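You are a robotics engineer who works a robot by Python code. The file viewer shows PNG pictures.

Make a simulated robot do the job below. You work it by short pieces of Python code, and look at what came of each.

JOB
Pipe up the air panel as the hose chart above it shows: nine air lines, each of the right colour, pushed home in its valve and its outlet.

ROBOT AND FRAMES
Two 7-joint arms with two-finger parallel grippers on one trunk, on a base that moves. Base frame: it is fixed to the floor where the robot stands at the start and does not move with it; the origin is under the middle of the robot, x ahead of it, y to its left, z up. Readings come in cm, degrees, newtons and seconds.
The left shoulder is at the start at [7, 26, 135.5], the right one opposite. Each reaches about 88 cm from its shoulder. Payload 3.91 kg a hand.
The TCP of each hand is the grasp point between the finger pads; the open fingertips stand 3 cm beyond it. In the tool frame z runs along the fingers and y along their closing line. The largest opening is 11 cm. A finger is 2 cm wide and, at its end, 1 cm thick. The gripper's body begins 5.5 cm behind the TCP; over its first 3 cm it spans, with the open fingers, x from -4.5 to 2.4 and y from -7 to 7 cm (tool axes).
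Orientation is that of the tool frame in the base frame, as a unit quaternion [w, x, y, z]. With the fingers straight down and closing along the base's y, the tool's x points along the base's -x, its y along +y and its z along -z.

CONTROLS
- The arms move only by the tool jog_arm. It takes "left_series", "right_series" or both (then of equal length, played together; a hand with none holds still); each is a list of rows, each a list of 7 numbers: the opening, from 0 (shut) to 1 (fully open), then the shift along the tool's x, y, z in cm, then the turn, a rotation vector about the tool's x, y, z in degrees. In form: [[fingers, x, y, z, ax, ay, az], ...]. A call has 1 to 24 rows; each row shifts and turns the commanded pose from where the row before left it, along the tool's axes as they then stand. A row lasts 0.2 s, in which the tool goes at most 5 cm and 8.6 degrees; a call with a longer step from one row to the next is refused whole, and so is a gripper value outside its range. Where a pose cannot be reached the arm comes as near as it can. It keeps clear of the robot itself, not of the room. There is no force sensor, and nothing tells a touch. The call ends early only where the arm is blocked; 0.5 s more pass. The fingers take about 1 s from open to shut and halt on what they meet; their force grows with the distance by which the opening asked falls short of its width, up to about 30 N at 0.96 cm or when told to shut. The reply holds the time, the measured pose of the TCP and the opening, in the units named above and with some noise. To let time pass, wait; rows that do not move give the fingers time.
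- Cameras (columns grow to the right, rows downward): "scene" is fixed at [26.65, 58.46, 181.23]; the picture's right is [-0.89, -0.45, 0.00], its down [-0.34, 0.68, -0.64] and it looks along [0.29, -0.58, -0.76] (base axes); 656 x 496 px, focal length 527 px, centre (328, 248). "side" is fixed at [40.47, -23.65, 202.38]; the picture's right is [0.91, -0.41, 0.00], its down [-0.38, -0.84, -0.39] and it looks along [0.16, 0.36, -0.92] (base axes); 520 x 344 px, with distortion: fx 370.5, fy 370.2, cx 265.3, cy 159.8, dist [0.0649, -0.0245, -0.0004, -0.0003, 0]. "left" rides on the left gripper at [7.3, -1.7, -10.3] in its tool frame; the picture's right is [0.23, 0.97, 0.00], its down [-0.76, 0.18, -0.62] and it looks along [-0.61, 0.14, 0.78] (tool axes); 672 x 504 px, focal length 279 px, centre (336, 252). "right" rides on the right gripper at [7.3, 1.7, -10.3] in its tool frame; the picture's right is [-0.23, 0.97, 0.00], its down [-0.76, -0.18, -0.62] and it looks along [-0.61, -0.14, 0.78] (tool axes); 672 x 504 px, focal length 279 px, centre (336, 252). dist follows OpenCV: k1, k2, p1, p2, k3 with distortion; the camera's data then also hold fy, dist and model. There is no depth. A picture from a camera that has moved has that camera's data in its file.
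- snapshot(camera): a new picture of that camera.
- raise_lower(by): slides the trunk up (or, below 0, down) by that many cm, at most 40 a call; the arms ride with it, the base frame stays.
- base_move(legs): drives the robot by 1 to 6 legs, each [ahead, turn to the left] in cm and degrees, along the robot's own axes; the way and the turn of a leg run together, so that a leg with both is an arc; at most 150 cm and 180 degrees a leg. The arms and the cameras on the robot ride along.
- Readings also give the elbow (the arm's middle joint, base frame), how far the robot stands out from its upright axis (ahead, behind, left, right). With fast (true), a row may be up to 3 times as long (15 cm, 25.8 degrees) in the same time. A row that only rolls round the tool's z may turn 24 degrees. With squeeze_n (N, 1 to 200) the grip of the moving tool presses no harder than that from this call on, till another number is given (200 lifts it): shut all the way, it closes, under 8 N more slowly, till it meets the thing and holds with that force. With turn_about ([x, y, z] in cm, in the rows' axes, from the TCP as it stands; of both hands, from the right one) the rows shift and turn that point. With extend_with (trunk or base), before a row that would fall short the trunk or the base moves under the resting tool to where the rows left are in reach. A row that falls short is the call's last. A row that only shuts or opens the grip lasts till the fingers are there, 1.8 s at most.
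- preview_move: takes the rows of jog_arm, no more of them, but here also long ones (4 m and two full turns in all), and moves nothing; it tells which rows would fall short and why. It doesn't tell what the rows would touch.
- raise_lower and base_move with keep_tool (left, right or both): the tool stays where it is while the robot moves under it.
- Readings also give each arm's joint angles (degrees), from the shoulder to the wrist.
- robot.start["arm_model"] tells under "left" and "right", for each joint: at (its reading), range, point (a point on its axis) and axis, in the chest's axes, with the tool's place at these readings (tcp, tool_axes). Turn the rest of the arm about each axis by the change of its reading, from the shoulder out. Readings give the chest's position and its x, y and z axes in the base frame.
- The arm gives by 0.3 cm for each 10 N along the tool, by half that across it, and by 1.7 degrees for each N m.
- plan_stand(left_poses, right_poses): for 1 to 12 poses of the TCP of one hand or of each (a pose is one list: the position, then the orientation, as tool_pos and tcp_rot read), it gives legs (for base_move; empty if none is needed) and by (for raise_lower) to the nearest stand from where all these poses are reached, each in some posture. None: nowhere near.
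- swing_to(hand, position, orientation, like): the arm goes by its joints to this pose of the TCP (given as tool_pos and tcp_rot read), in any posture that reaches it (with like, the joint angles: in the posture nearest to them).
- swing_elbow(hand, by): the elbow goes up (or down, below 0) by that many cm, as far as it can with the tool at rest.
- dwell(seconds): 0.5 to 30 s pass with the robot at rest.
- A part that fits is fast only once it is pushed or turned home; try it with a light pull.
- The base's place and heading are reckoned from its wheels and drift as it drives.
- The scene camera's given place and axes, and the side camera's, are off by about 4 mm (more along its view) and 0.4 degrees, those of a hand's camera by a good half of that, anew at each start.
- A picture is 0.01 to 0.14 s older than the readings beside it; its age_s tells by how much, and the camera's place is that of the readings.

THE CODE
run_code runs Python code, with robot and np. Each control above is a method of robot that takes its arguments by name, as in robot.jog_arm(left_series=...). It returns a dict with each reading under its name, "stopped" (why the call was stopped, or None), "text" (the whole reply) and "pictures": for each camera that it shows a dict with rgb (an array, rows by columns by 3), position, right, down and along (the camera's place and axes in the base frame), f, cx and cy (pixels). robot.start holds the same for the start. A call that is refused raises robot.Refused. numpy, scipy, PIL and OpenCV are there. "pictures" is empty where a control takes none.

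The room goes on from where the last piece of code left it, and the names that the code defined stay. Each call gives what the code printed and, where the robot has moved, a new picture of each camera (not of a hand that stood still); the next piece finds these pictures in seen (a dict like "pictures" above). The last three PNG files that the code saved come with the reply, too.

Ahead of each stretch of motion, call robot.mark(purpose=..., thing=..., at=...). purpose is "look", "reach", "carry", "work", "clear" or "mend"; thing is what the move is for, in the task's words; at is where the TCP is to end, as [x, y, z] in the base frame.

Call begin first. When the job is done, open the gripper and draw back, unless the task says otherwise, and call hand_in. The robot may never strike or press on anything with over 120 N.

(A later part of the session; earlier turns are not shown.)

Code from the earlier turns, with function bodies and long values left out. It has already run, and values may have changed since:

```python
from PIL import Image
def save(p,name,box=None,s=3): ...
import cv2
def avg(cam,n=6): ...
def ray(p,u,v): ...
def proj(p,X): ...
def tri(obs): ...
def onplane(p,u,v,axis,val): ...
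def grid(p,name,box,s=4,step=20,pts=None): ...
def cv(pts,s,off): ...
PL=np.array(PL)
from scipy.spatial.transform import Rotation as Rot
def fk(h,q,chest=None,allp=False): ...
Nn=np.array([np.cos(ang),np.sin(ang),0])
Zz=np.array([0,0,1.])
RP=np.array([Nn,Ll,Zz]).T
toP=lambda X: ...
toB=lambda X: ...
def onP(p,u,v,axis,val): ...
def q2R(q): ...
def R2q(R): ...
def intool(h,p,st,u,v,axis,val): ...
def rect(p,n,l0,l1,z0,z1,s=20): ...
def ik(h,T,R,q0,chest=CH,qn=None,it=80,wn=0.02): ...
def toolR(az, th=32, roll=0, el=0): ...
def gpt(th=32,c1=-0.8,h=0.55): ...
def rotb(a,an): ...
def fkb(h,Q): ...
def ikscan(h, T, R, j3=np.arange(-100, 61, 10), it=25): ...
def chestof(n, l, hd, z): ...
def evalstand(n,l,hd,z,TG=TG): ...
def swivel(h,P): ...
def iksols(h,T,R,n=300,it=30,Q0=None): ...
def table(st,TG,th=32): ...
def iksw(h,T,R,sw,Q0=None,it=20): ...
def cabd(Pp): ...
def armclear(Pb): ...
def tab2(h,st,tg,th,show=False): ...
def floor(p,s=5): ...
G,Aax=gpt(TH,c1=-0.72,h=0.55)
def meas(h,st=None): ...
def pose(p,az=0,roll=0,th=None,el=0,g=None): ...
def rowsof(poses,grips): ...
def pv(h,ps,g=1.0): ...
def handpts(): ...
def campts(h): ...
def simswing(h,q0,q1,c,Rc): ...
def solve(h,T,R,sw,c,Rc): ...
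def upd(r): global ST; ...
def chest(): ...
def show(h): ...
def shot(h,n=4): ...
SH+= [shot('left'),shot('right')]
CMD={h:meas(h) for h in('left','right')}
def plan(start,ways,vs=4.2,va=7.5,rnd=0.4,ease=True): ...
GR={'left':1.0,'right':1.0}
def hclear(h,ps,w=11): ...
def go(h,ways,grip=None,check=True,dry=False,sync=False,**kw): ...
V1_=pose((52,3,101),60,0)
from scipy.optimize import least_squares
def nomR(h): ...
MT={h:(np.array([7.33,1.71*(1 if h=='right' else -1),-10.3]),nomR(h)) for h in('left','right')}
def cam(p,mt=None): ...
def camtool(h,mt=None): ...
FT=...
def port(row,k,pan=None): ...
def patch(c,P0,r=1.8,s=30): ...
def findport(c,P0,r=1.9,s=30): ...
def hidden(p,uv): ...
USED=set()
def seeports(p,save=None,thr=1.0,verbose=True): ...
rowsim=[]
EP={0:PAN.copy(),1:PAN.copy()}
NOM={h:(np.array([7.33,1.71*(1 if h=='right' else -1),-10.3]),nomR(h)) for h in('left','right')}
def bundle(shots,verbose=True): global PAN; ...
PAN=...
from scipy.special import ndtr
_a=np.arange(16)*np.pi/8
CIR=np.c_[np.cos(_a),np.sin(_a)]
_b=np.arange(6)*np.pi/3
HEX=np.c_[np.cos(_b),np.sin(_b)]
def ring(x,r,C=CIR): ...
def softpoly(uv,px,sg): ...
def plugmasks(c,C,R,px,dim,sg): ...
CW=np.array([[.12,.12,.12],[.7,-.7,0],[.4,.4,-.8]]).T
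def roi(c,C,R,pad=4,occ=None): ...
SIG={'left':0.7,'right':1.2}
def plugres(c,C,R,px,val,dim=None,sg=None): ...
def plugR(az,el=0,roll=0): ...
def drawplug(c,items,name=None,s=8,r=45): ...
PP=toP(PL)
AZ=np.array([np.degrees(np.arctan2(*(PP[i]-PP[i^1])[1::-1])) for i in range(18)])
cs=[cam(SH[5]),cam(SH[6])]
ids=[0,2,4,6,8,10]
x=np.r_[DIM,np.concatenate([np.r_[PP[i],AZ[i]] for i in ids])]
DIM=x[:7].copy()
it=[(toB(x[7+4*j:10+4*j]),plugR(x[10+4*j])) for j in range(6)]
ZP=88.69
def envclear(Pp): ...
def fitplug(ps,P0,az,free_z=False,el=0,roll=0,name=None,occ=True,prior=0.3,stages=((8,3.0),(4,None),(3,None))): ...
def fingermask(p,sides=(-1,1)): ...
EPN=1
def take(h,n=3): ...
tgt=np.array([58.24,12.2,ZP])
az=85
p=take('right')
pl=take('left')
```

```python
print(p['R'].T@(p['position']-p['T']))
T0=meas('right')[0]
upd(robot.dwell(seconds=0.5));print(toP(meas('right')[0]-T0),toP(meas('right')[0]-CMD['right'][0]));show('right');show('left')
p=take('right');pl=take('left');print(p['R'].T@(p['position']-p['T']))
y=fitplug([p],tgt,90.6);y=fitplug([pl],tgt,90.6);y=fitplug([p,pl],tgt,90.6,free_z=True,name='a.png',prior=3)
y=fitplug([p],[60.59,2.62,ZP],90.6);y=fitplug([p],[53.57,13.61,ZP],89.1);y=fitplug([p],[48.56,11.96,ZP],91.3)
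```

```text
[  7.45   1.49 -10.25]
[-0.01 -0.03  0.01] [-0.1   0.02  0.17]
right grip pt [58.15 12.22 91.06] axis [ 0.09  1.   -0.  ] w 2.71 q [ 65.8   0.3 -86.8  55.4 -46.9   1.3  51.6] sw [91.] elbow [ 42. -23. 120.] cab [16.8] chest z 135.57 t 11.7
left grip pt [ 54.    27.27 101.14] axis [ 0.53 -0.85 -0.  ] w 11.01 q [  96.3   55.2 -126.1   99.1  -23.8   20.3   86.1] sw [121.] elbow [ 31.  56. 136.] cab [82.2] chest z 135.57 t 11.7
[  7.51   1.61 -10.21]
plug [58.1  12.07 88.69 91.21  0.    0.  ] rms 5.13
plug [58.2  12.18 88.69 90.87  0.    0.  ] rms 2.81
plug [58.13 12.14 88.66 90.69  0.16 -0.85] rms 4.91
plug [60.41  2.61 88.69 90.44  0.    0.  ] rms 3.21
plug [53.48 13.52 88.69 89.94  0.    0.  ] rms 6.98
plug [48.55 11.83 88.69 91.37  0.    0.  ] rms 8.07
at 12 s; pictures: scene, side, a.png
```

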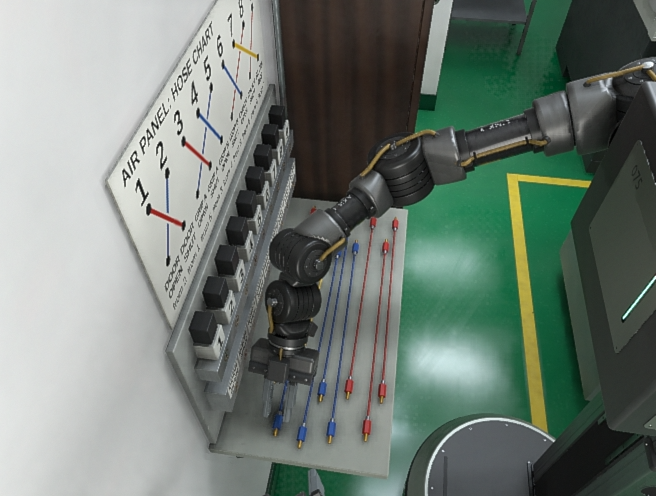

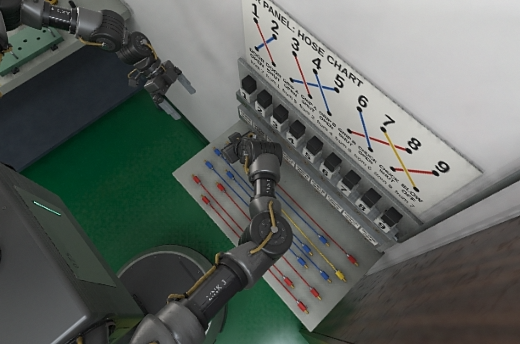

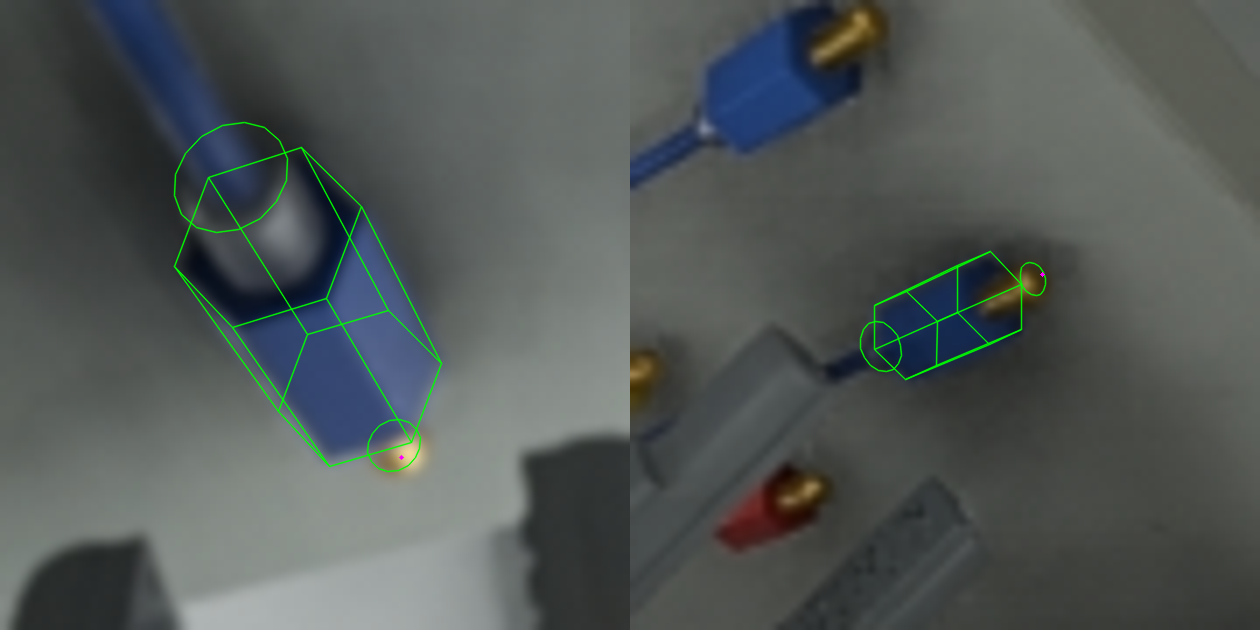

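```python
print(pl['position'],SH[6]['position'],pl['T'],SH[6]['T'],pl['R'].T@(pl['position']-pl['T']))
print(np.abs(pl['rgb'][:120,100:260].astype(int)-SH[6]['rgb'][:120,100:260]).mean(),cv2.phaseCorrelate(pl['rgb'][:120,130:260].mean(2),SH[6]['rgb'][:120,130:260].mean(2)))
def camT(p):
    t,R=NOM[p['h']];Rc=Rot.from_matrix(np.array([p['right'],p['down'],p['along']]).T).as_matrix();Rt=Rc@R.T
    return np.array(p['position'])-Rt@t,Rt
for q in SH+[p,pl]:
    T,R=camT(q);print(q['h'],q['t'],'cam-derived minus reading',toP(T-q['T']),toP(np.degrees(Rot.from_matrix(R@q['R'].T).as_rotvec())))
for h,q in(('right',p),('left',pl)): print(h,'cam-derived minus cmd',toP(camT(q)[0]-CMD[h][0]))
print('swing',toP(camT(SH[5])[0]-V1_[0]))
SH2=[dict(q,T=camT(q)[0],R=camT(q)[1]) for q in SH+[p,pl]]
MT0=dict(MT);EP0={k:v.copy() for k,v in EP.items()}
bundle(SH2)
for q in (SH2[5],SH2[6],SH2[-2],SH2[-1]):
    for P0,a in(([58.2,12.2,ZP],90.6),([60.59,2.62,ZP],90.6),([48.56,11.96,ZP],91.3)): print(q['h'],end=' ');fitplug([q],P0,a,stages=((4,None),(3,None)))
```

```text
[ 32.1   51.55 107.57] [ 32.1   51.53 107.57] [ 41.97  44.25 103.49] [ 41.95  44.36 103.62] [  7.35  -1.76 -10.5 ]
5.146510416666667 ((0.5685692566156888, -0.08987177536122459), 0.9256214339822325)
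left 0 cam-derived minus reading [-0.01  0.06  0.17] [0.05 0.03 0.  ]
right 0 cam-derived minus reading [ 0.14  0.14 -0.04] [-0.03 -0.02  0.01]
left 1.6 cam-derived minus reading [0.04 0.1  0.25] [ 0.07 -0.01  0.06]
right 1.6 cam-derived minus reading [-0.02  0.04 -0.32] [ 0.09 -0.01  0.22]
left 4.5 cam-derived minus reading [-0.11 -0.03  0.04] [-0.13 -0.05 -0.14]
right 9.8 cam-derived minus reading [-0.08 -0.11 -0.24] [-0.08  0.    0.06]
left 9.8 cam-derived minus reading [-0.11 -0.03  0.04] [-0.09 -0.04 -0.07]
right 11.2 cam-derived minus reading [ 0.19 -0.08 -0.11] [-0.03 -0.01  0.09]
right 11.7 cam-derived minus reading [ 0.05 -0.09 -0.19] [0.04 0.18 0.12]
left 11.7 cam-derived minus reading [-0.09  0.1   0.18] [-0.1  -0.04 -0.07]
right cam-derived minus cmd [-0.04 -0.07 -0.02]
left cam-derived minus cmd [-0.09  0.37  0.32]
swing [-0.01 -0.07 -0.21]
right 0 6 rms 0.05 [-0.   -0.   -0.01 -0.01  0.04 -0.01]
left 1.6 4 rms 0.2 [-0.   -0.04 -0.01 -0.08  0.01 -0.06]
right 1.6 10 rms 0.09 [ 0.   -0.01  0.02  0.02 -0.01 -0.07]
left 4.5 4 rms 0.13 [ 0.01  0.02 -0.03  0.02  0.03  0.07]
right 9.8 3 rms 0.12 [-0.01  0.    0.07  0.02 -0.08  0.03]
left 9.8 4 rms 0.14 [ 0.01  0.02 -0.02  0.    0.03  0.06]
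mount [-0.1   0.11 -0.03  0.36  0.37  0.04 -0.03  0.05 -0.11 -0.14 -0.22 -0.12] sd [0.05 0.05 0.06 0.12 0.14 0.14 0.05 0.05 0.06 0.11 0.14 0.12 0.06 0.01 0.04 0.13 0.15 0.24 0.09 0.08 0.16]
{0: [64.908, -13.652, 98.885, 0.538, 6.167, 10.972], 1: [64.79, -13.433, 98.885, 0.515, 6.167, 10.972]}
right plug [57.98 11.8  88.69 90.85  0.    0.  ] rms 3.82
right plug [60.32  2.36 88.69 90.63  0.    0.  ] rms 3.03
right plug [48.44 11.6  88.69 91.56  0.    0.  ] rms 3.84
left plug [58.1  12.17 88.69 90.65  0.    0.  ] rms 3.02
left plug [60.37  2.73 88.69 90.58  0.    0.  ] rms 2.94
left plug [48.43 11.92 88.69 91.36  0.    0.  ] rms 4.05
right plug [58.08 11.71 88.69 90.96  0.    0.  ] rms 5.22
right plug [60.31  2.4  88.69 89.9   0.    0.  ] rms 3.89
right plug [48.71 11.5  88.69 91.38  0.    0.  ] rms 8.32
left plug [58.11 12.17 88.69 90.72  0.    0.  ] rms 2.8
left plug [ 60.75   2.56  88.69 101.45   0.     0.  ] rms 3.69
left plug [48.43 11.91 88.69 91.23  0.    0.  ] rms 4.32
at 12 s; pictures: none, as the robot has not moved
```

```python
MT.update(MT0);EP.update(EP0);PAN=EP[1].copy()
def grasp(h,P_,az,roll=0,dz=-0.1,sq=None):
    CMD[h]=meas(h);ps,_=plan(CMD[h],[pose(np.array(P_)+[0,0,dz],az,roll)],vs=1.3,va=4)
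    rows=rowsof([CMD[h]]+ps,[GR[h]]*len(ps))+[[GR[h],0,0,0,0,0,0],[0.,0,0,0,0,0,0]]
    r=upd(robot.jog_arm(**{h+'_series':rows},**({} if sq is None else {'squeeze_n':sq})));CMD[h]=ps[-1];GR[h]=0.
    print('err',toP(meas(h)[0]-CMD[h][0]));show(h);return r
def inhand(p,name=None,y0=None,hexroll=None):
    # plug pose in the tool frame, about the nominal grip: along, side, up, yaw, pitch, roll
    h=p['h'];c=dict(camtool(h),rgb=p['rgb'],h=h);U=np.array([-Aax[2],0,Aax[0]]);B=np.array([Aax,np.cross(U,Aax),U]).T
    mk=lambda y:(G+B@y[:3],B@Rot.from_euler('ZYX',[y[3],-y[4],y[5]],degrees=True).as_matrix())
    oc=fingermask(dict(p,w=p['w']+0.05),sides=(1 if h=='right' else -1,));best=None
    for r0 in ((0,30) if hexroll is None else (hexroll,)):
        y=np.array([0,0,0.08,0,0,r0]) if y0 is None else np.array(y0,float);yp=y.copy()
        for pad,sg in((8,2.5),(4,None),(4,None)):
            ro=roi(c,*mk(y),pad,oc)
            f=lambda v:np.r_[plugres(c,*mk(v),*ro,sg=sg),(v-yp)*np.array([5,100,40,3,1.0,.3])]
            s=least_squares(f,y,loss='soft_l1',f_scale=5,x_scale=[1,1,1,20,20,40],max_nfev=30);y=s.x
        sc=s.cost/len(s.fun);print('  in hand',y,round(sc,2))
        if best is None or sc<best[0]: best=(sc,y)
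    y=best[1];C,R=mk(y)
    if name: drawplug(c,[(C,R)],name,s=9,r=45)
    print('tip in grip frame',B.T@(C+R[:,0]*(DIM[0]/2+DIM[2])-G));return y,C,R
r=grasp('right',[58.11,12.1,ZP],86)
p=take('right');yh,Ch,Rh=inhand(p,'a.png');pl=take('left');grid(pl,'b.png',(260,100,380,220),8)
```

```text
err [ 0.04 -0.13  0.08]
right grip pt [58.14 11.98 88.67] axis [0.06 1.   0.  ] w 1.36 q [ 64.3  -1.6 -88.6  49.6 -45.2   4.8  47.2] sw [94.] elbow [ 41. -22. 119.] cab [18.] chest z 135.57 t 13.4
  in hand [  1.46  -0.23   1.04  -5.89  20.69 -20.55] 8.88
  in hand [ 1.51 -0.21  0.99 -4.82 19.63 43.11] 9.04
tip in grip frame [ 3.89 -0.48  1.96]
at 13 s; pictures: scene, right, side, a.png, b.png
```

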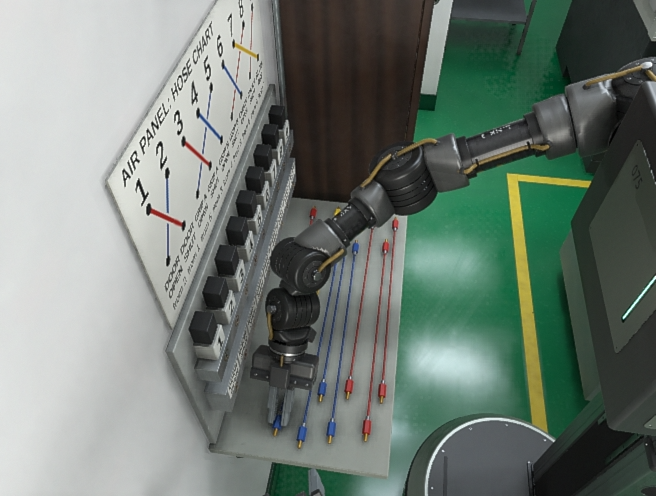

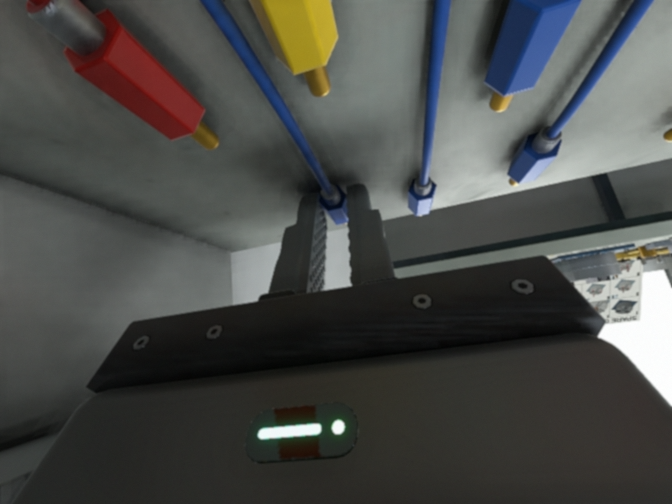

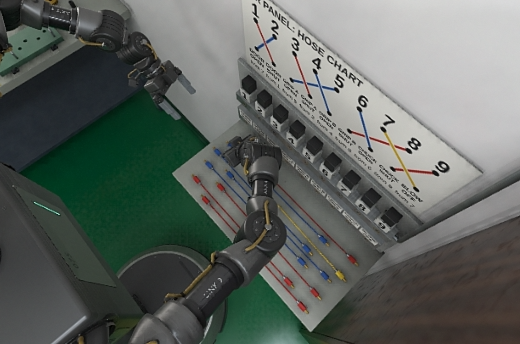

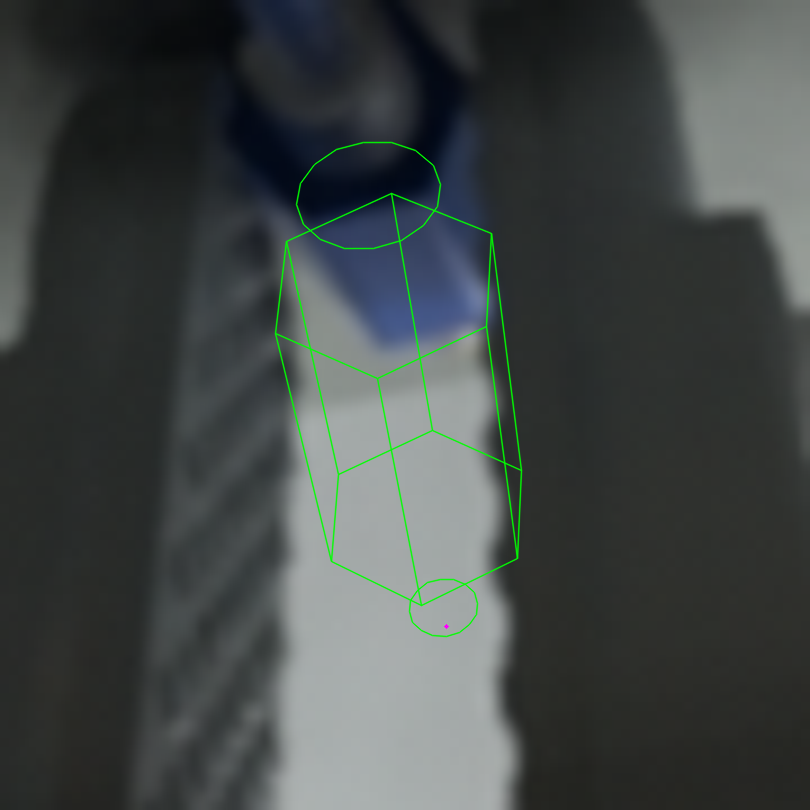

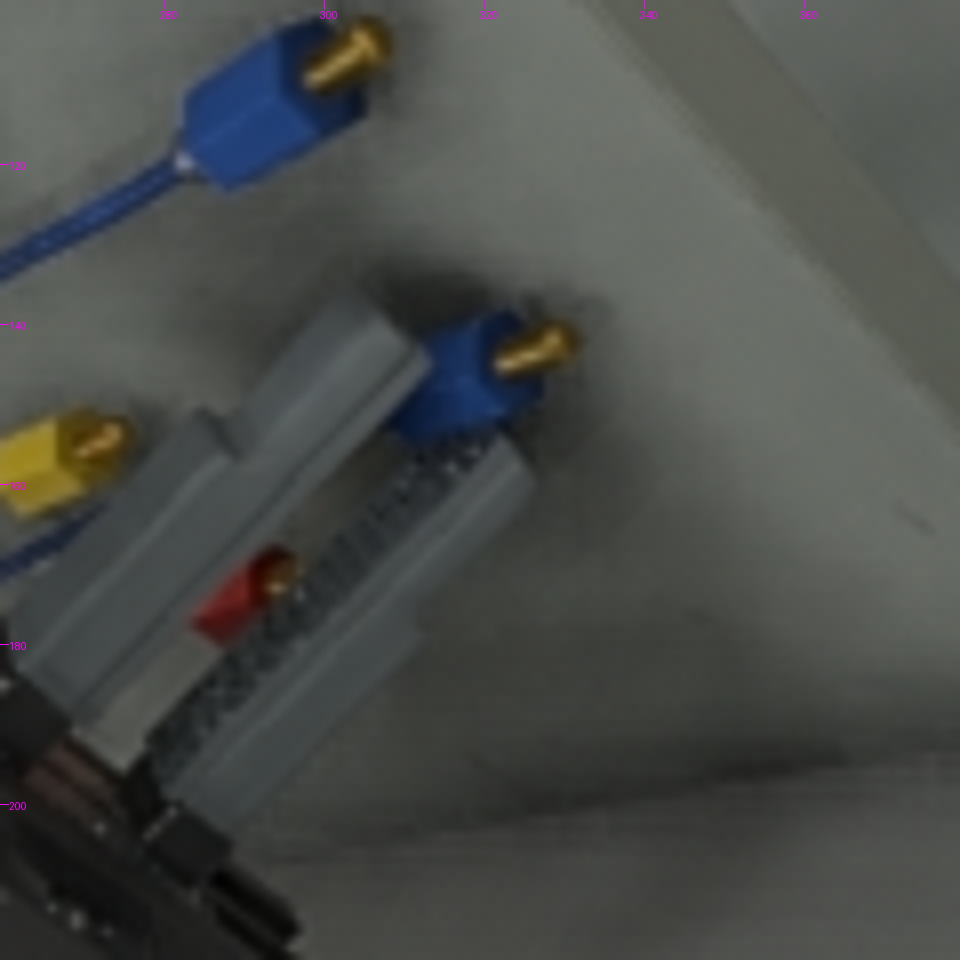

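```python
CW0=CW.copy();CW=np.array([[.02,.02,.02],[.7,-.7,0],[.4,.4,-.8]]).T
yh,Ch,Rh=inhand(p,'a.png')
y=fitplug([p,pl],[58.15,12.1,ZP],88,free_z=True,prior=1,name='b.png',stages=((4,None),(3,None)))
```

```text
in hand [-0.1   0.02  0.16  1.17  0.67 -4.82] 2.18
  in hand [-0.1   0.02  0.16  1.15  0.65 55.09] 2.19
tip in grip frame [2.51 0.08 0.19]
plug [58.11 12.2  88.71 89.24  2.03  6.64] rms 3.28
at 13 s; pictures: a.png, b.png
```

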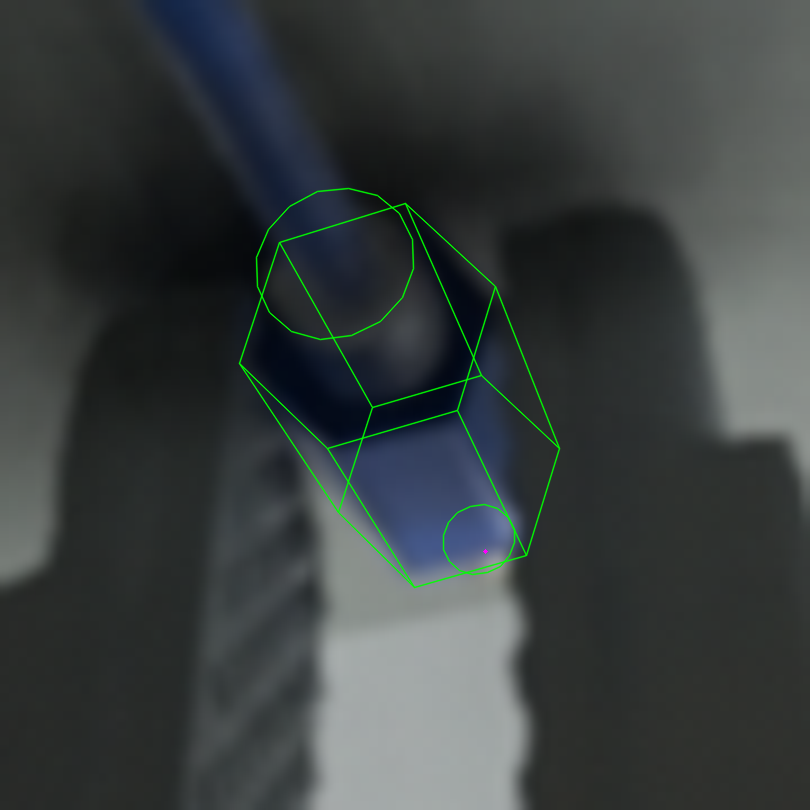

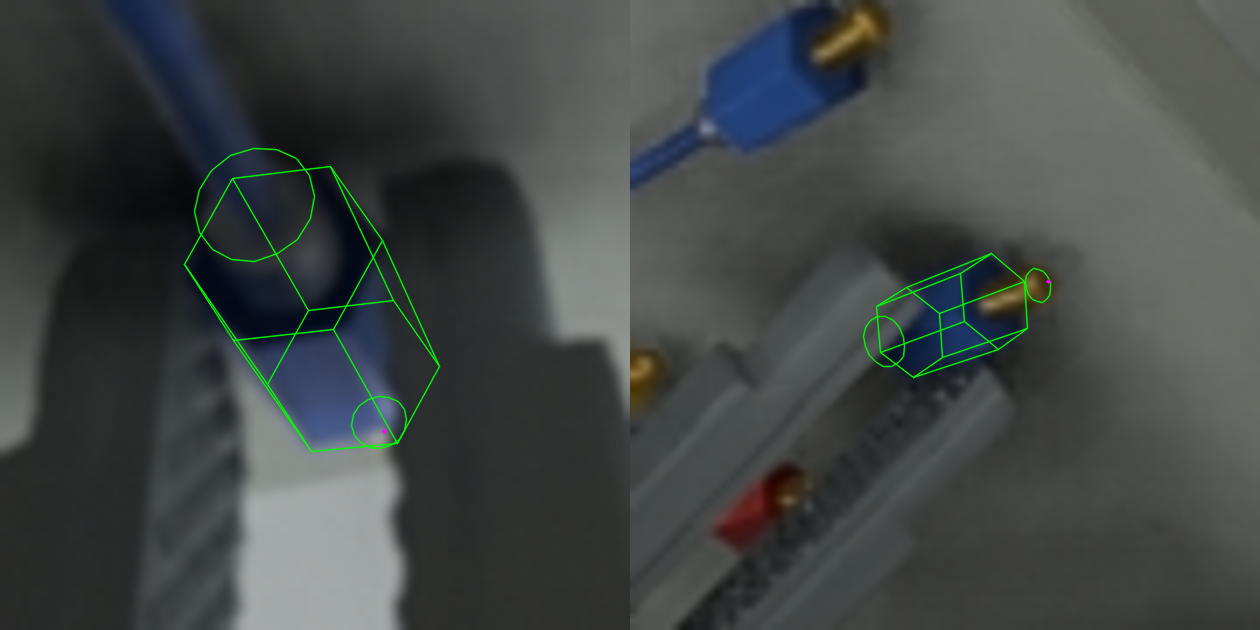

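```python
TIP=DIM[0]/2+DIM[2]
def front(row,k,d): # grip point with the pin's tip d before the face
    y=np.radians(PAN[3]);return port(row,k)-(d+TIP)*np.array([np.cos(y),np.sin(y),0])
ways=[pose((57.8,11.8,92.5),82,0),pose((56.5,11,98),40,-12),pose(front('O',1,1.5),PAN[3],-22)]
go('right',ways,dry=True,sync=True)
robot.mark(purpose='carry',thing='blue air line to outlet DOOR OPEN',at=[float(x) for x in pose(front('O',1,-1.4),PAN[3],-22)[0]])
r=go('right',ways,sync=True,va=7)
p=take('right');ims=seeports(p);yh,Ch,Rh=inhand(p,'a.png',hexroll=0);pl=take('left');grid(pl,'b.png',(100,0,450,300),4);grid(p,'c.png',(180,120,520,320),4)
```

```text
14 rows; every row is in reach | clear [1.4 2.  2.5 3.1 3.8 4.5 5.2 5.7 5.8 5.2 4.6 4.1 3.5 3.2]
err [-0.09 -0.02 -0.25] deg [-0.11 -0.1  -0.25]
right grip pt [60.45 11.24 98.78] axis [1. 0. 0.] w 1.36 q [ 53.8  -0.2 -66.6  82.7 -47.4 -63.8 128.5] sw [60.] elbow [ 38. -23. 114.] cab [16.9] chest z 135.43 t 16.6

  in hand [ 0.79 -0.03 -0.2   3.99  2.   -0.05] 2.86
tip in grip frame [ 3.39  0.15 -0.11]
at 17 s; pictures: scene, right, side, a.png, b.png, c.png
```

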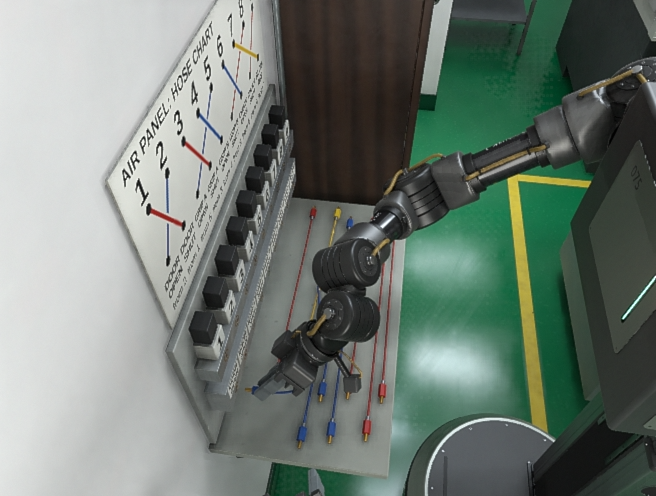

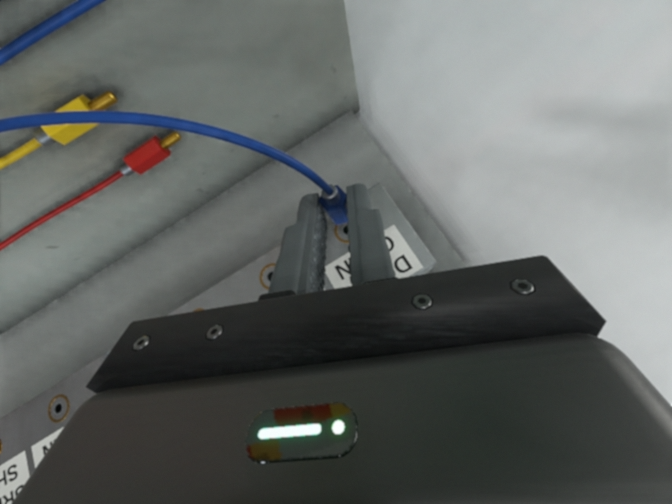

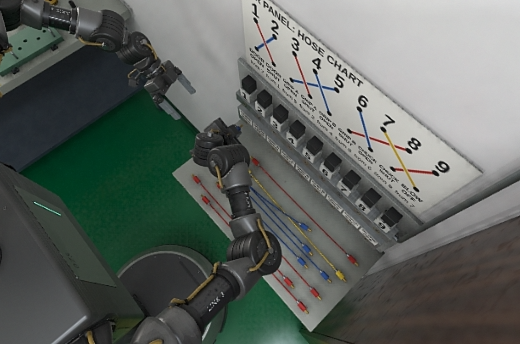

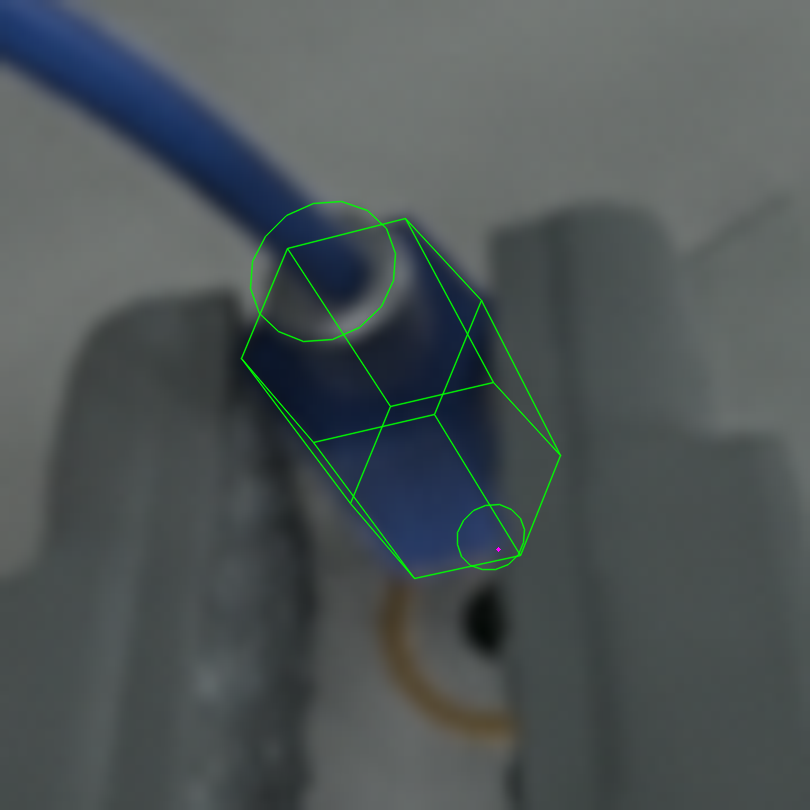

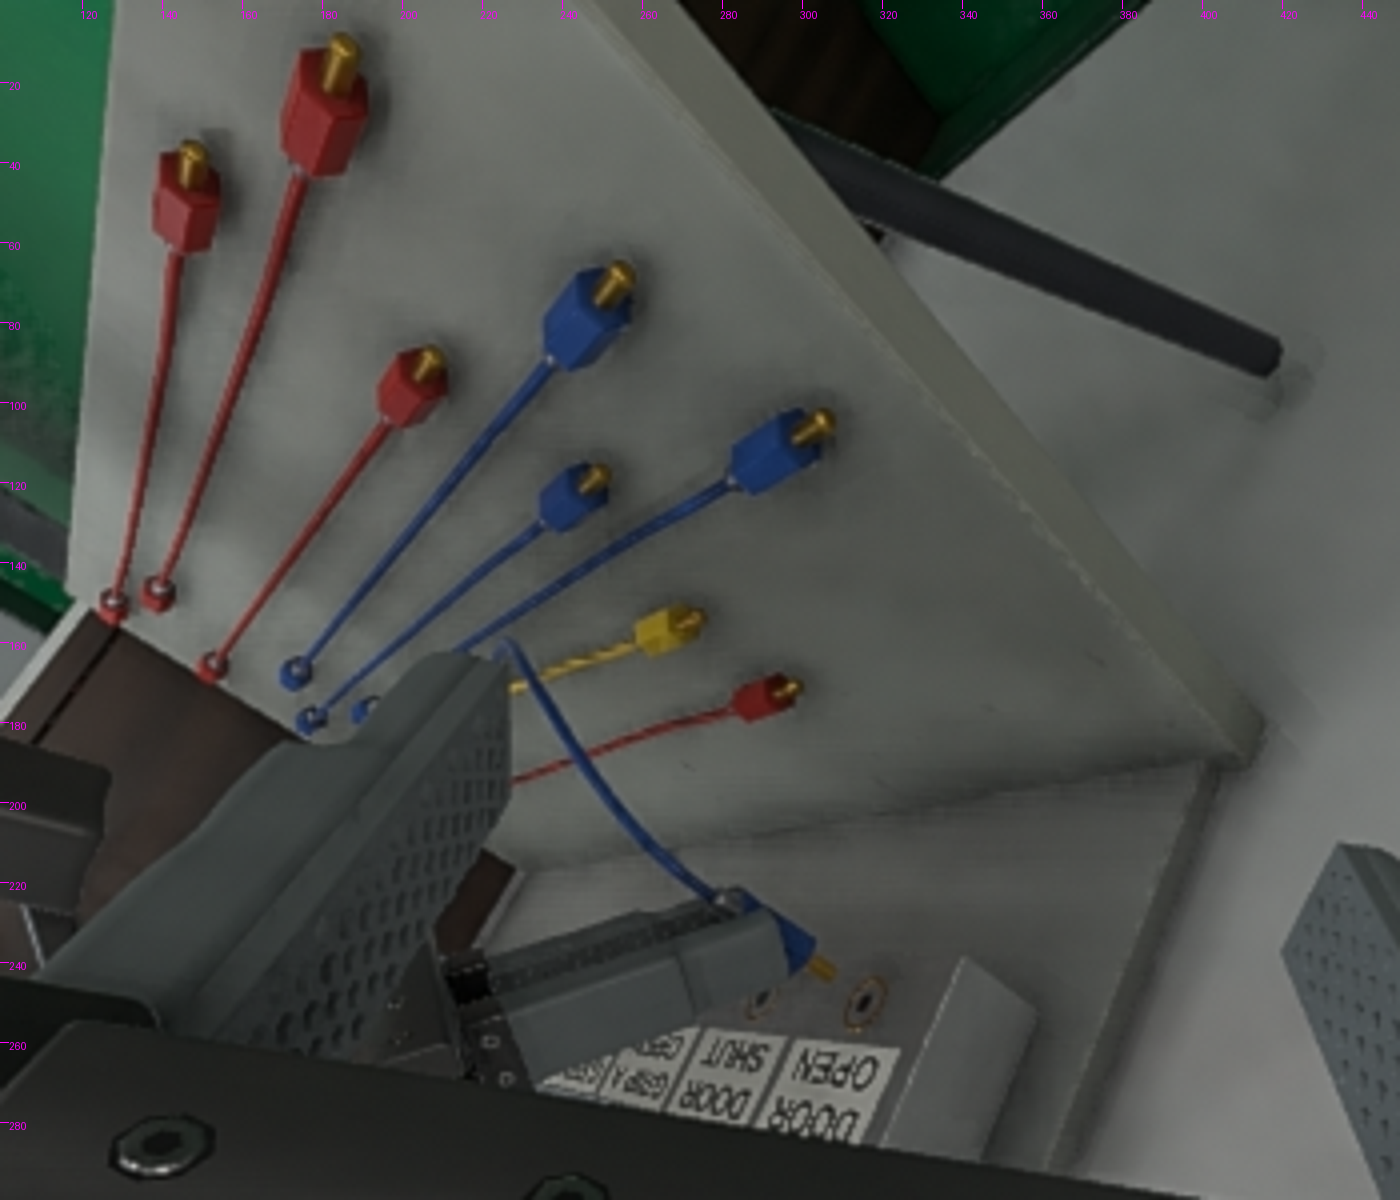

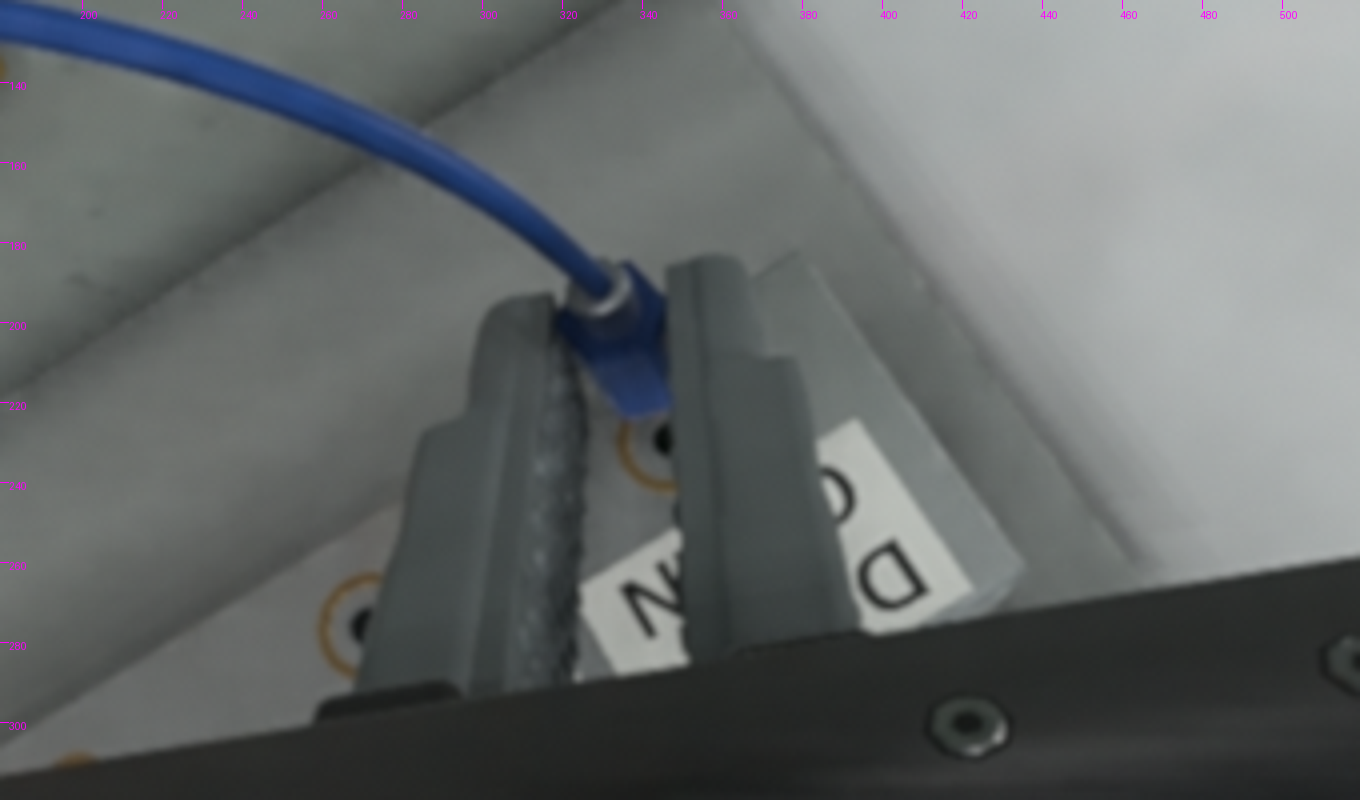

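```python
def bodymask(p):
    m=fingermask(p)
    poly=np.array([(128,322),(548,254),(608,322),(672,410),(672,504),(0,504),(85,388)],np.int32)
    if p['h']=='left': poly=np.array([(105,254),(522,316),(582,388),(672,504),(0,504),(0,400),(58,333)],np.int32)
    cv2.fillPoly(m,[poly],1);return cv2.dilate(m,np.ones((5,5),np.uint8))
def colmask(rgb):
    f=rgb.astype(float);R_,G_,B_=f[...,0],f[...,1],f[...,2]
    return ((B_-R_>0.25*B_+8)|((R_-G_>0.42*R_)&(R_-G_>18))).astype(np.uint8)
def planepx(c,px):
    d=toP(((px[:,0]-c['cx'])/c['f'])[:,None]*c['right']+((px[:,1]-c['cy'])/c['f'])[:,None]*c['down']+c['along']);o=toP(c['position'])
    y=np.radians(PAN[3]);nn=np.array([np.cos(y),np.sin(y),0]);ax=np.array([-np.sin(y),np.cos(y),0]);P5=port('O',5)
    X=o+((P5-o)@nn/(d@nn))[:,None]*d;return np.c_[(X-P5)@ax,X[:,2]]
def portfit(c,row,k,mask,rs=0.7):
    P0=port(row,k);y=np.radians(PAN[3]);ax=np.array([-np.sin(y),np.cos(y),0]);ctr=np.array([(5-k)*PAN[4],P0[2]]);sg=SIG.get(c.get('h'),.8);d=np.zeros(2)
    for stage,rad in enumerate((1.05+rs,1.15)):
        uv=proj(c,toB(P0+np.outer(CIR[:,0]*rad+d[0],ax)+np.outer(CIR[:,1]*min(rad,1.35)+d[1],Zz)));m=np.zeros(mask.shape,np.uint8);cv2.fillConvexPoly(m,cv2.convexHull(uv.round().astype(np.int32)),1)
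        tot=m.sum();v,u=np.nonzero(m&(mask==0))
        if len(u)<max(40,0.3*tot): return None
        px=np.c_[u,v].astype(float);X=planepx(c,px)-ctr;Ju=planepx(c,px+[1,0])-ctr-X;Jv=planepx(c,px+[0,1])-ctr-X
        val=c['rgb'][v,u].astype(float)@np.array([[.33,.33,.33],[1.2,0,-1.2]]).T
        def f(d,full=False):
            Y=X-d;r=np.hypot(*Y.T)+1e-6;g=np.hypot((Y*Ju).sum(1),(Y*Jv).sum(1))/r*sg+1e-6
            M=np.c_[ndtr((.9-r)/g)-ndtr((.76-r)/g),ndtr((.3-r)/g),np.ones(len(r)),Y];co=np.linalg.solve(M.T@M+1e-2*np.eye(5),M.T@val);e=(val-M@co).ravel()
            return (e,co) if full else e
        if stage==0:
            gs=np.arange(-rs,rs+.01,.1);best=None
            for a in gs:
                for b in gs:
                    e,co=f(np.array([a,b]),True);sc=np.log1p((e/6)**2).sum()+(1e6 if co[0,1]<0 or co[1,0]>0 else 0)
                    if best is None or sc<best[0]: best=(sc,np.array([a,b]))
            d=best[1]
        else: s=least_squares(f,d,loss='soft_l1',f_scale=4);d=s.x
    e,co=f(d,True);q=1-np.mean(e**2)/np.mean((val-val.mean(0))**2)
    return proj(c,toB(P0+d[0]*ax+d[1]*Zz)),d,q,len(u)/tot
def localize(p,extra=None,rs=0.6,qmin=0.55,verbose=True,sT=0.2,only=None):
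    c=cam(p);mask=bodymask(p)|cv2.dilate(colmask(p['rgb']),np.ones((7,7),np.uint8));obs=[]
    if extra is not None: mask|=extra
    for row in'OV':
        for k in range(1,10):
            X=toB(port(row,k))-c['position']
            if (row,k) in USED or X@c['along']<3 or (only and (row,k) not in only): continue
            uv=proj(c,toB(port(row,k)))
            if not(0<uv[0]<672 and 0<uv[1]<504) or (X@Nn)/np.linalg.norm(X)<0.3 or np.linalg.norm(X)>48: continue
            o=portfit(c,row,k,mask,rs)
            if o is None: continue
            if verbose: print('  %s%d'%(row,k),o[1],'q%.2f v%.2f'%o[2:],end=';')
            if o[2]>qmin: obs.append((row,k,o[0]))
    p['ports']=obs
    if not obs: print('no ports');return dict(p)
    mk=lambda d:dict(p,T=p['T']+d[:3],R=Rot.from_rotvec(np.radians(d[3:])).as_matrix()@p['R'])
    f=lambda d:np.r_[((proj(cam(mk(d)),toB([port(a,k) for a,k,_ in obs]))-np.array([u for _,_,u in obs]))/.25).ravel(),d[:3]/sT,d[3:]/.15]
    s=least_squares(f,np.zeros(6),loss='soft_l1',f_scale=2);sd=np.sqrt(np.diag(RP.T@np.linalg.inv(s.jac.T@s.jac)[:3,:3]@RP))
    if verbose: print('\n ',p['h'],'dT',toP(s.x[:3]),'sd',sd,'dR',s.x[3:],'px',np.abs(s.fun[:-6]*.25).max().round(2))
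    return mk(s.x)
def gripframe():
    U=np.array([-Aax[2],0,Aax[0]]);return np.array([Aax,np.cross(U,Aax),U]).T
def inhand2(p,others=(),name=None,y0=None,sd=(.12,.03,.06,1.5,1.5,15)):
    h=p['h'];B=gripframe();cs=[cam(p)]+[cam(o) for o in others]
    mk=lambda y:(G+B@y[:3],B@Rot.from_euler('ZYX',[y[3],-y[4],y[5]],degrees=True).as_matrix())
    W=lambda y:(p['T']+p['R']@mk(y)[0],p['R']@mk(y)[1])
    ocs=[fingermask(dict(p,w=p['w']+0.02),sides=(1 if h=='right' else -1,))]
    for o,c in zip(others,cs[1:]):
        m=bodymask(o);sg=np.sign((p['R'].T@(c['position']-p['T']))[1]);w=p['w']/2
        X=np.array([(x,sg*y,z) for x in(-1,1) for y,z in((w,3),(w+.95,3),(w,-5.5),(w+1.6,-5.5),(w+1.4,0))])
        cv2.fillConvexPoly(m,cv2.convexHull(proj(c,p['T']+X@p['R'].T).round().astype(np.int32)),1);ocs.append(m)
    y=np.array([0.05,0,0.1,0,0,0.]) if y0 is None else np.array(y0,float);yp=y.copy()
    for pad,sg in((7,2.0),(4,None),(4,None)):
        ros=[roi(c,*W(y),pad,oc) for c,oc in zip(cs,ocs)]
        def f(v):
            r=np.concatenate([plugres(c,*W(v),*ro,sg=sg)*(1 if i==0 else 2) for i,(c,ro) in enumerate(zip(cs,ros))])
            r=np.sign(r)*np.sqrt(2*25*(np.sqrt(1+r*r/25)-1));return np.r_[r,(v-yp)/np.array(sd)*15]
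        s=least_squares(f,y,x_scale=[1,1,1,20,20,40],max_nfev=30);y=s.x
    C,R=mk(y);tip=C+R[:,0]*TIP
    if name: Image.fromarray(np.hstack([drawplug(c,[W(y)],s=8,r=40) for c in cs])).save(name)
    print('  in hand',y,'rms %.2f'%np.sqrt(np.mean(s.fun**2)),'tip(grip fr)',B.T@(tip-G),'tip(panel)',toP(p['T']+p['R']@tip));return y,tip,R[:,0]
def plugmask(p):
    m=np.zeros(p['rgb'].shape[:2],np.uint8);B=gripframe();X=G+np.r_[ring(1.4,.9),ring(-2,.9),ring(2.8,.4)]@B.T
    cv2.fillConvexPoly(m,cv2.convexHull(proj(camtool(p['h']),X).round().astype(np.int32)),1);return m
pt=localize(p,plugmask(p));plt_=localize(pl,only=[('O',1)])
print(port('O',1))
inhand2(pt);yh,tip,axis=inhand2(pt,[plt_],'a.png')
grid(seen['side'],'b.png',(200,130,400,330),6)
```

```text
O2 [-0.07 -0.06] q0.98 v0.38;  O5 [ 0.07 -0.02] q0.94 v0.53;
  right dT [-0.1  0.1  0.1] sd [0.07 0.02 0.04] dR [ 0.07  0.02 -0.06] px 0.06
  O1 [-0.19 -0.14] q0.72 v1.00;
  left dT [0.09 0.03 0.09] sd [0.12 0.17 0.08] dR [-0.01 -0.02  0.02] px 0.02
[64.64 11.3  99.03]
  in hand [ 0.13  0.01  0.06  2.61  0.05 -1.49] rms 2.52 tip(grip fr) [2.73 0.13 0.07] tip(panel) [63.08 11.45 99.  ]
  in hand [ 0.29  0.02  0.02  2.57 -0.79  2.81] rms 2.73 tip(grip fr) [ 2.9   0.14 -0.01] tip(panel) [63.25 11.48 98.92]
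at 17 s; pictures: a.png, b.png
```

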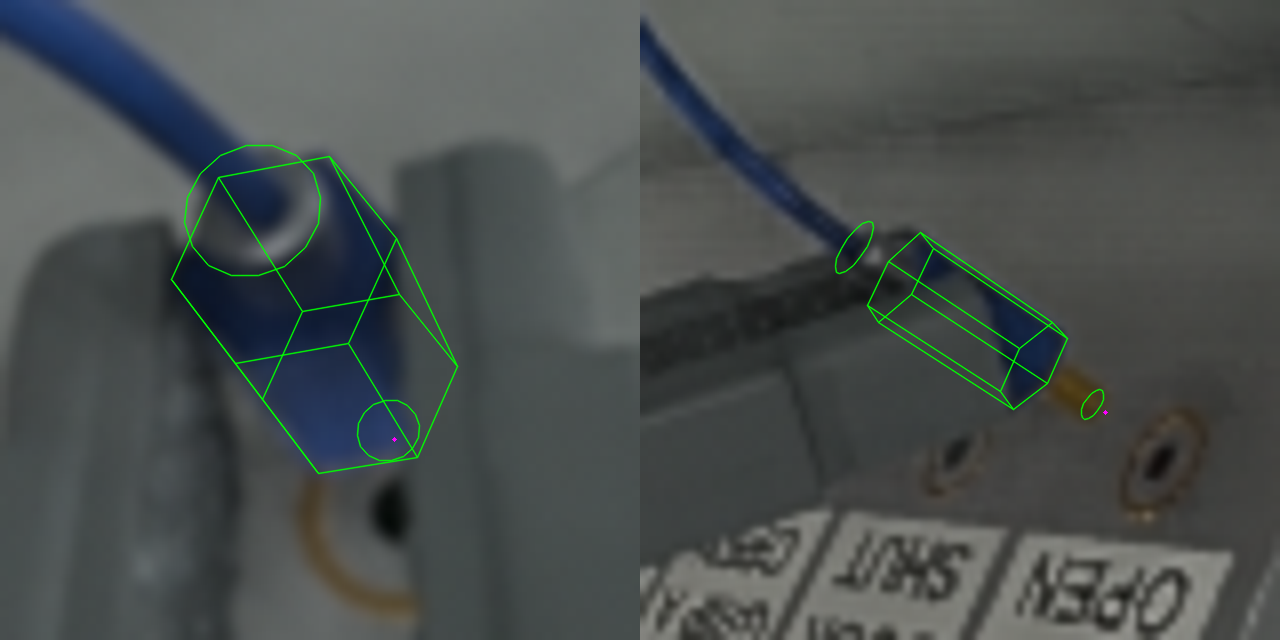

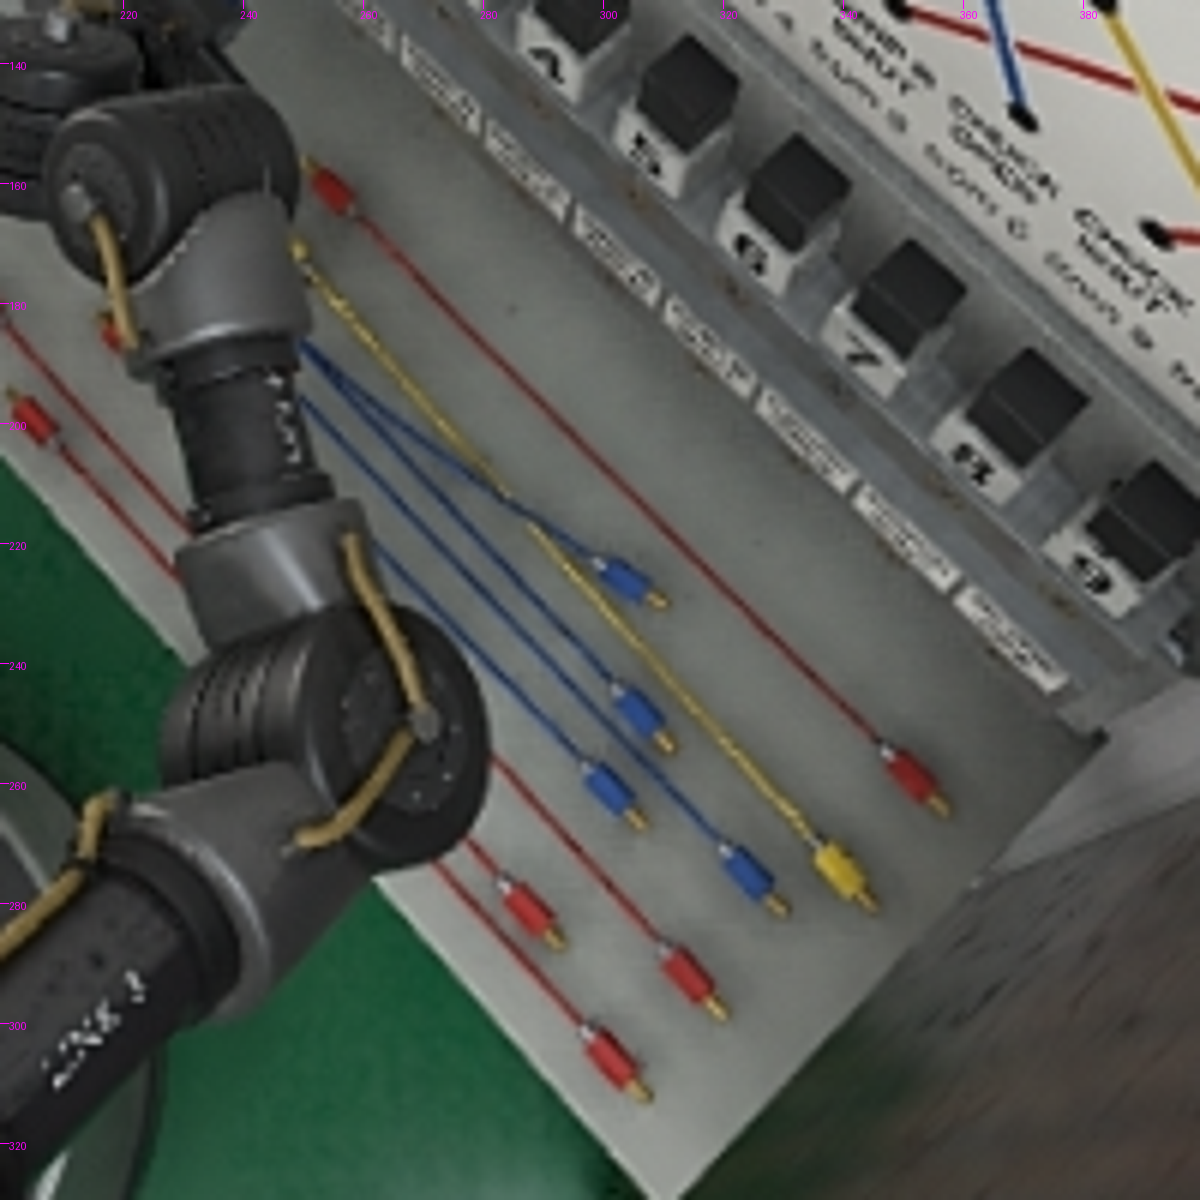

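```python
def nrm(): y=np.radians(PAN[3]);return toB([np.cos(y),np.sin(y),0])
def aim(pt,tip,axis,row,k,d,gain=0.85):
    # true tool pose with the pin's tip d before the port, then mapped to the reading frame
    a=pt['R']@axis;n=nrm();w=np.cross(a,n);Rn=Rot.from_rotvec(w*gain).as_matrix()@pt['R'];Tn=toB(port(row,k))-d*n-Rn@tip
    T,R=meas(pt['h']);D=R@pt['R'].T
    return T+(Tn-pt['T']),D@Rn
yh,tip,axis=inhand2(pt,y0=[.2,0,.05,2,0,0])
robot.mark(purpose='work',thing='blue air line into outlet DOOR OPEN',at=[float(x) for x in aim(pt,tip,axis,'O',1,-1.4)[0]])
r=go('right',[aim(pt,tip,axis,'O',1,0.25)],sync=True,vs=1.0,check=False)
p=take('right');pl=take('left');pt=localize(p,plugmask(p));plt_=localize(pl,only=[('O',2),('O',3),('O',1)])
inhand2(pt,y0=yh);inhand2(pt,[plt_],'a.png',y0=yh);
```

```text
in hand [0.26 0.02 0.01 3.29 0.34 2.65] rms 2.45 tip(grip fr) [2.86 0.17 0.03] tip(panel) [63.21 11.49 98.97]
err [-0.01  0.04 -0.13] deg [-0.23 -0.02 -0.03]
right grip pt [61.62 11.18 98.77] axis [ 1.   -0.04 -0.02] w 1.36 q [ 54.1  -1.8 -64.3  79.1 -48.8 -64.3 128.8] sw [58.] elbow [ 38. -22. 114.] cab [17.9] chest z 135.43 t 17.4
  O2 [-0.01 -0.18] q0.98 v0.52;  O5 [ 0.17 -0.14] q0.94 v0.63;
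  right dT [-0.11  0.05  0.22] sd [0.08 0.02 0.04] dR [ 0.06  0.01 -0.08] px 0.06
  O1 [-0.17 -0.13] q0.50 v1.00;  O2 [ 0.52 -0.8 ] q0.57 v0.93;  O3 [-0.2  -0.46] q0.81 v1.00;
  left dT [ 0.02 -0.27  0.63] sd [0.15 0.22 0.13] dR [ 0.07 -0.02  0.02] px 1.73
  in hand [ 0.33  0.03 -0.    3.71  1.03  2.91] rms 2.27 tip(grip fr) [2.93 0.2  0.05] tip(panel) [64.44 11.29 99.05]
  in hand [ 0.19  0.01  0.04  3.08  1.19 -6.91] rms 3.23 tip(grip fr) [2.79 0.15 0.1 ] tip(panel) [64.3  11.23 99.08]
at 17 s; pictures: scene, right, side, a.png
```

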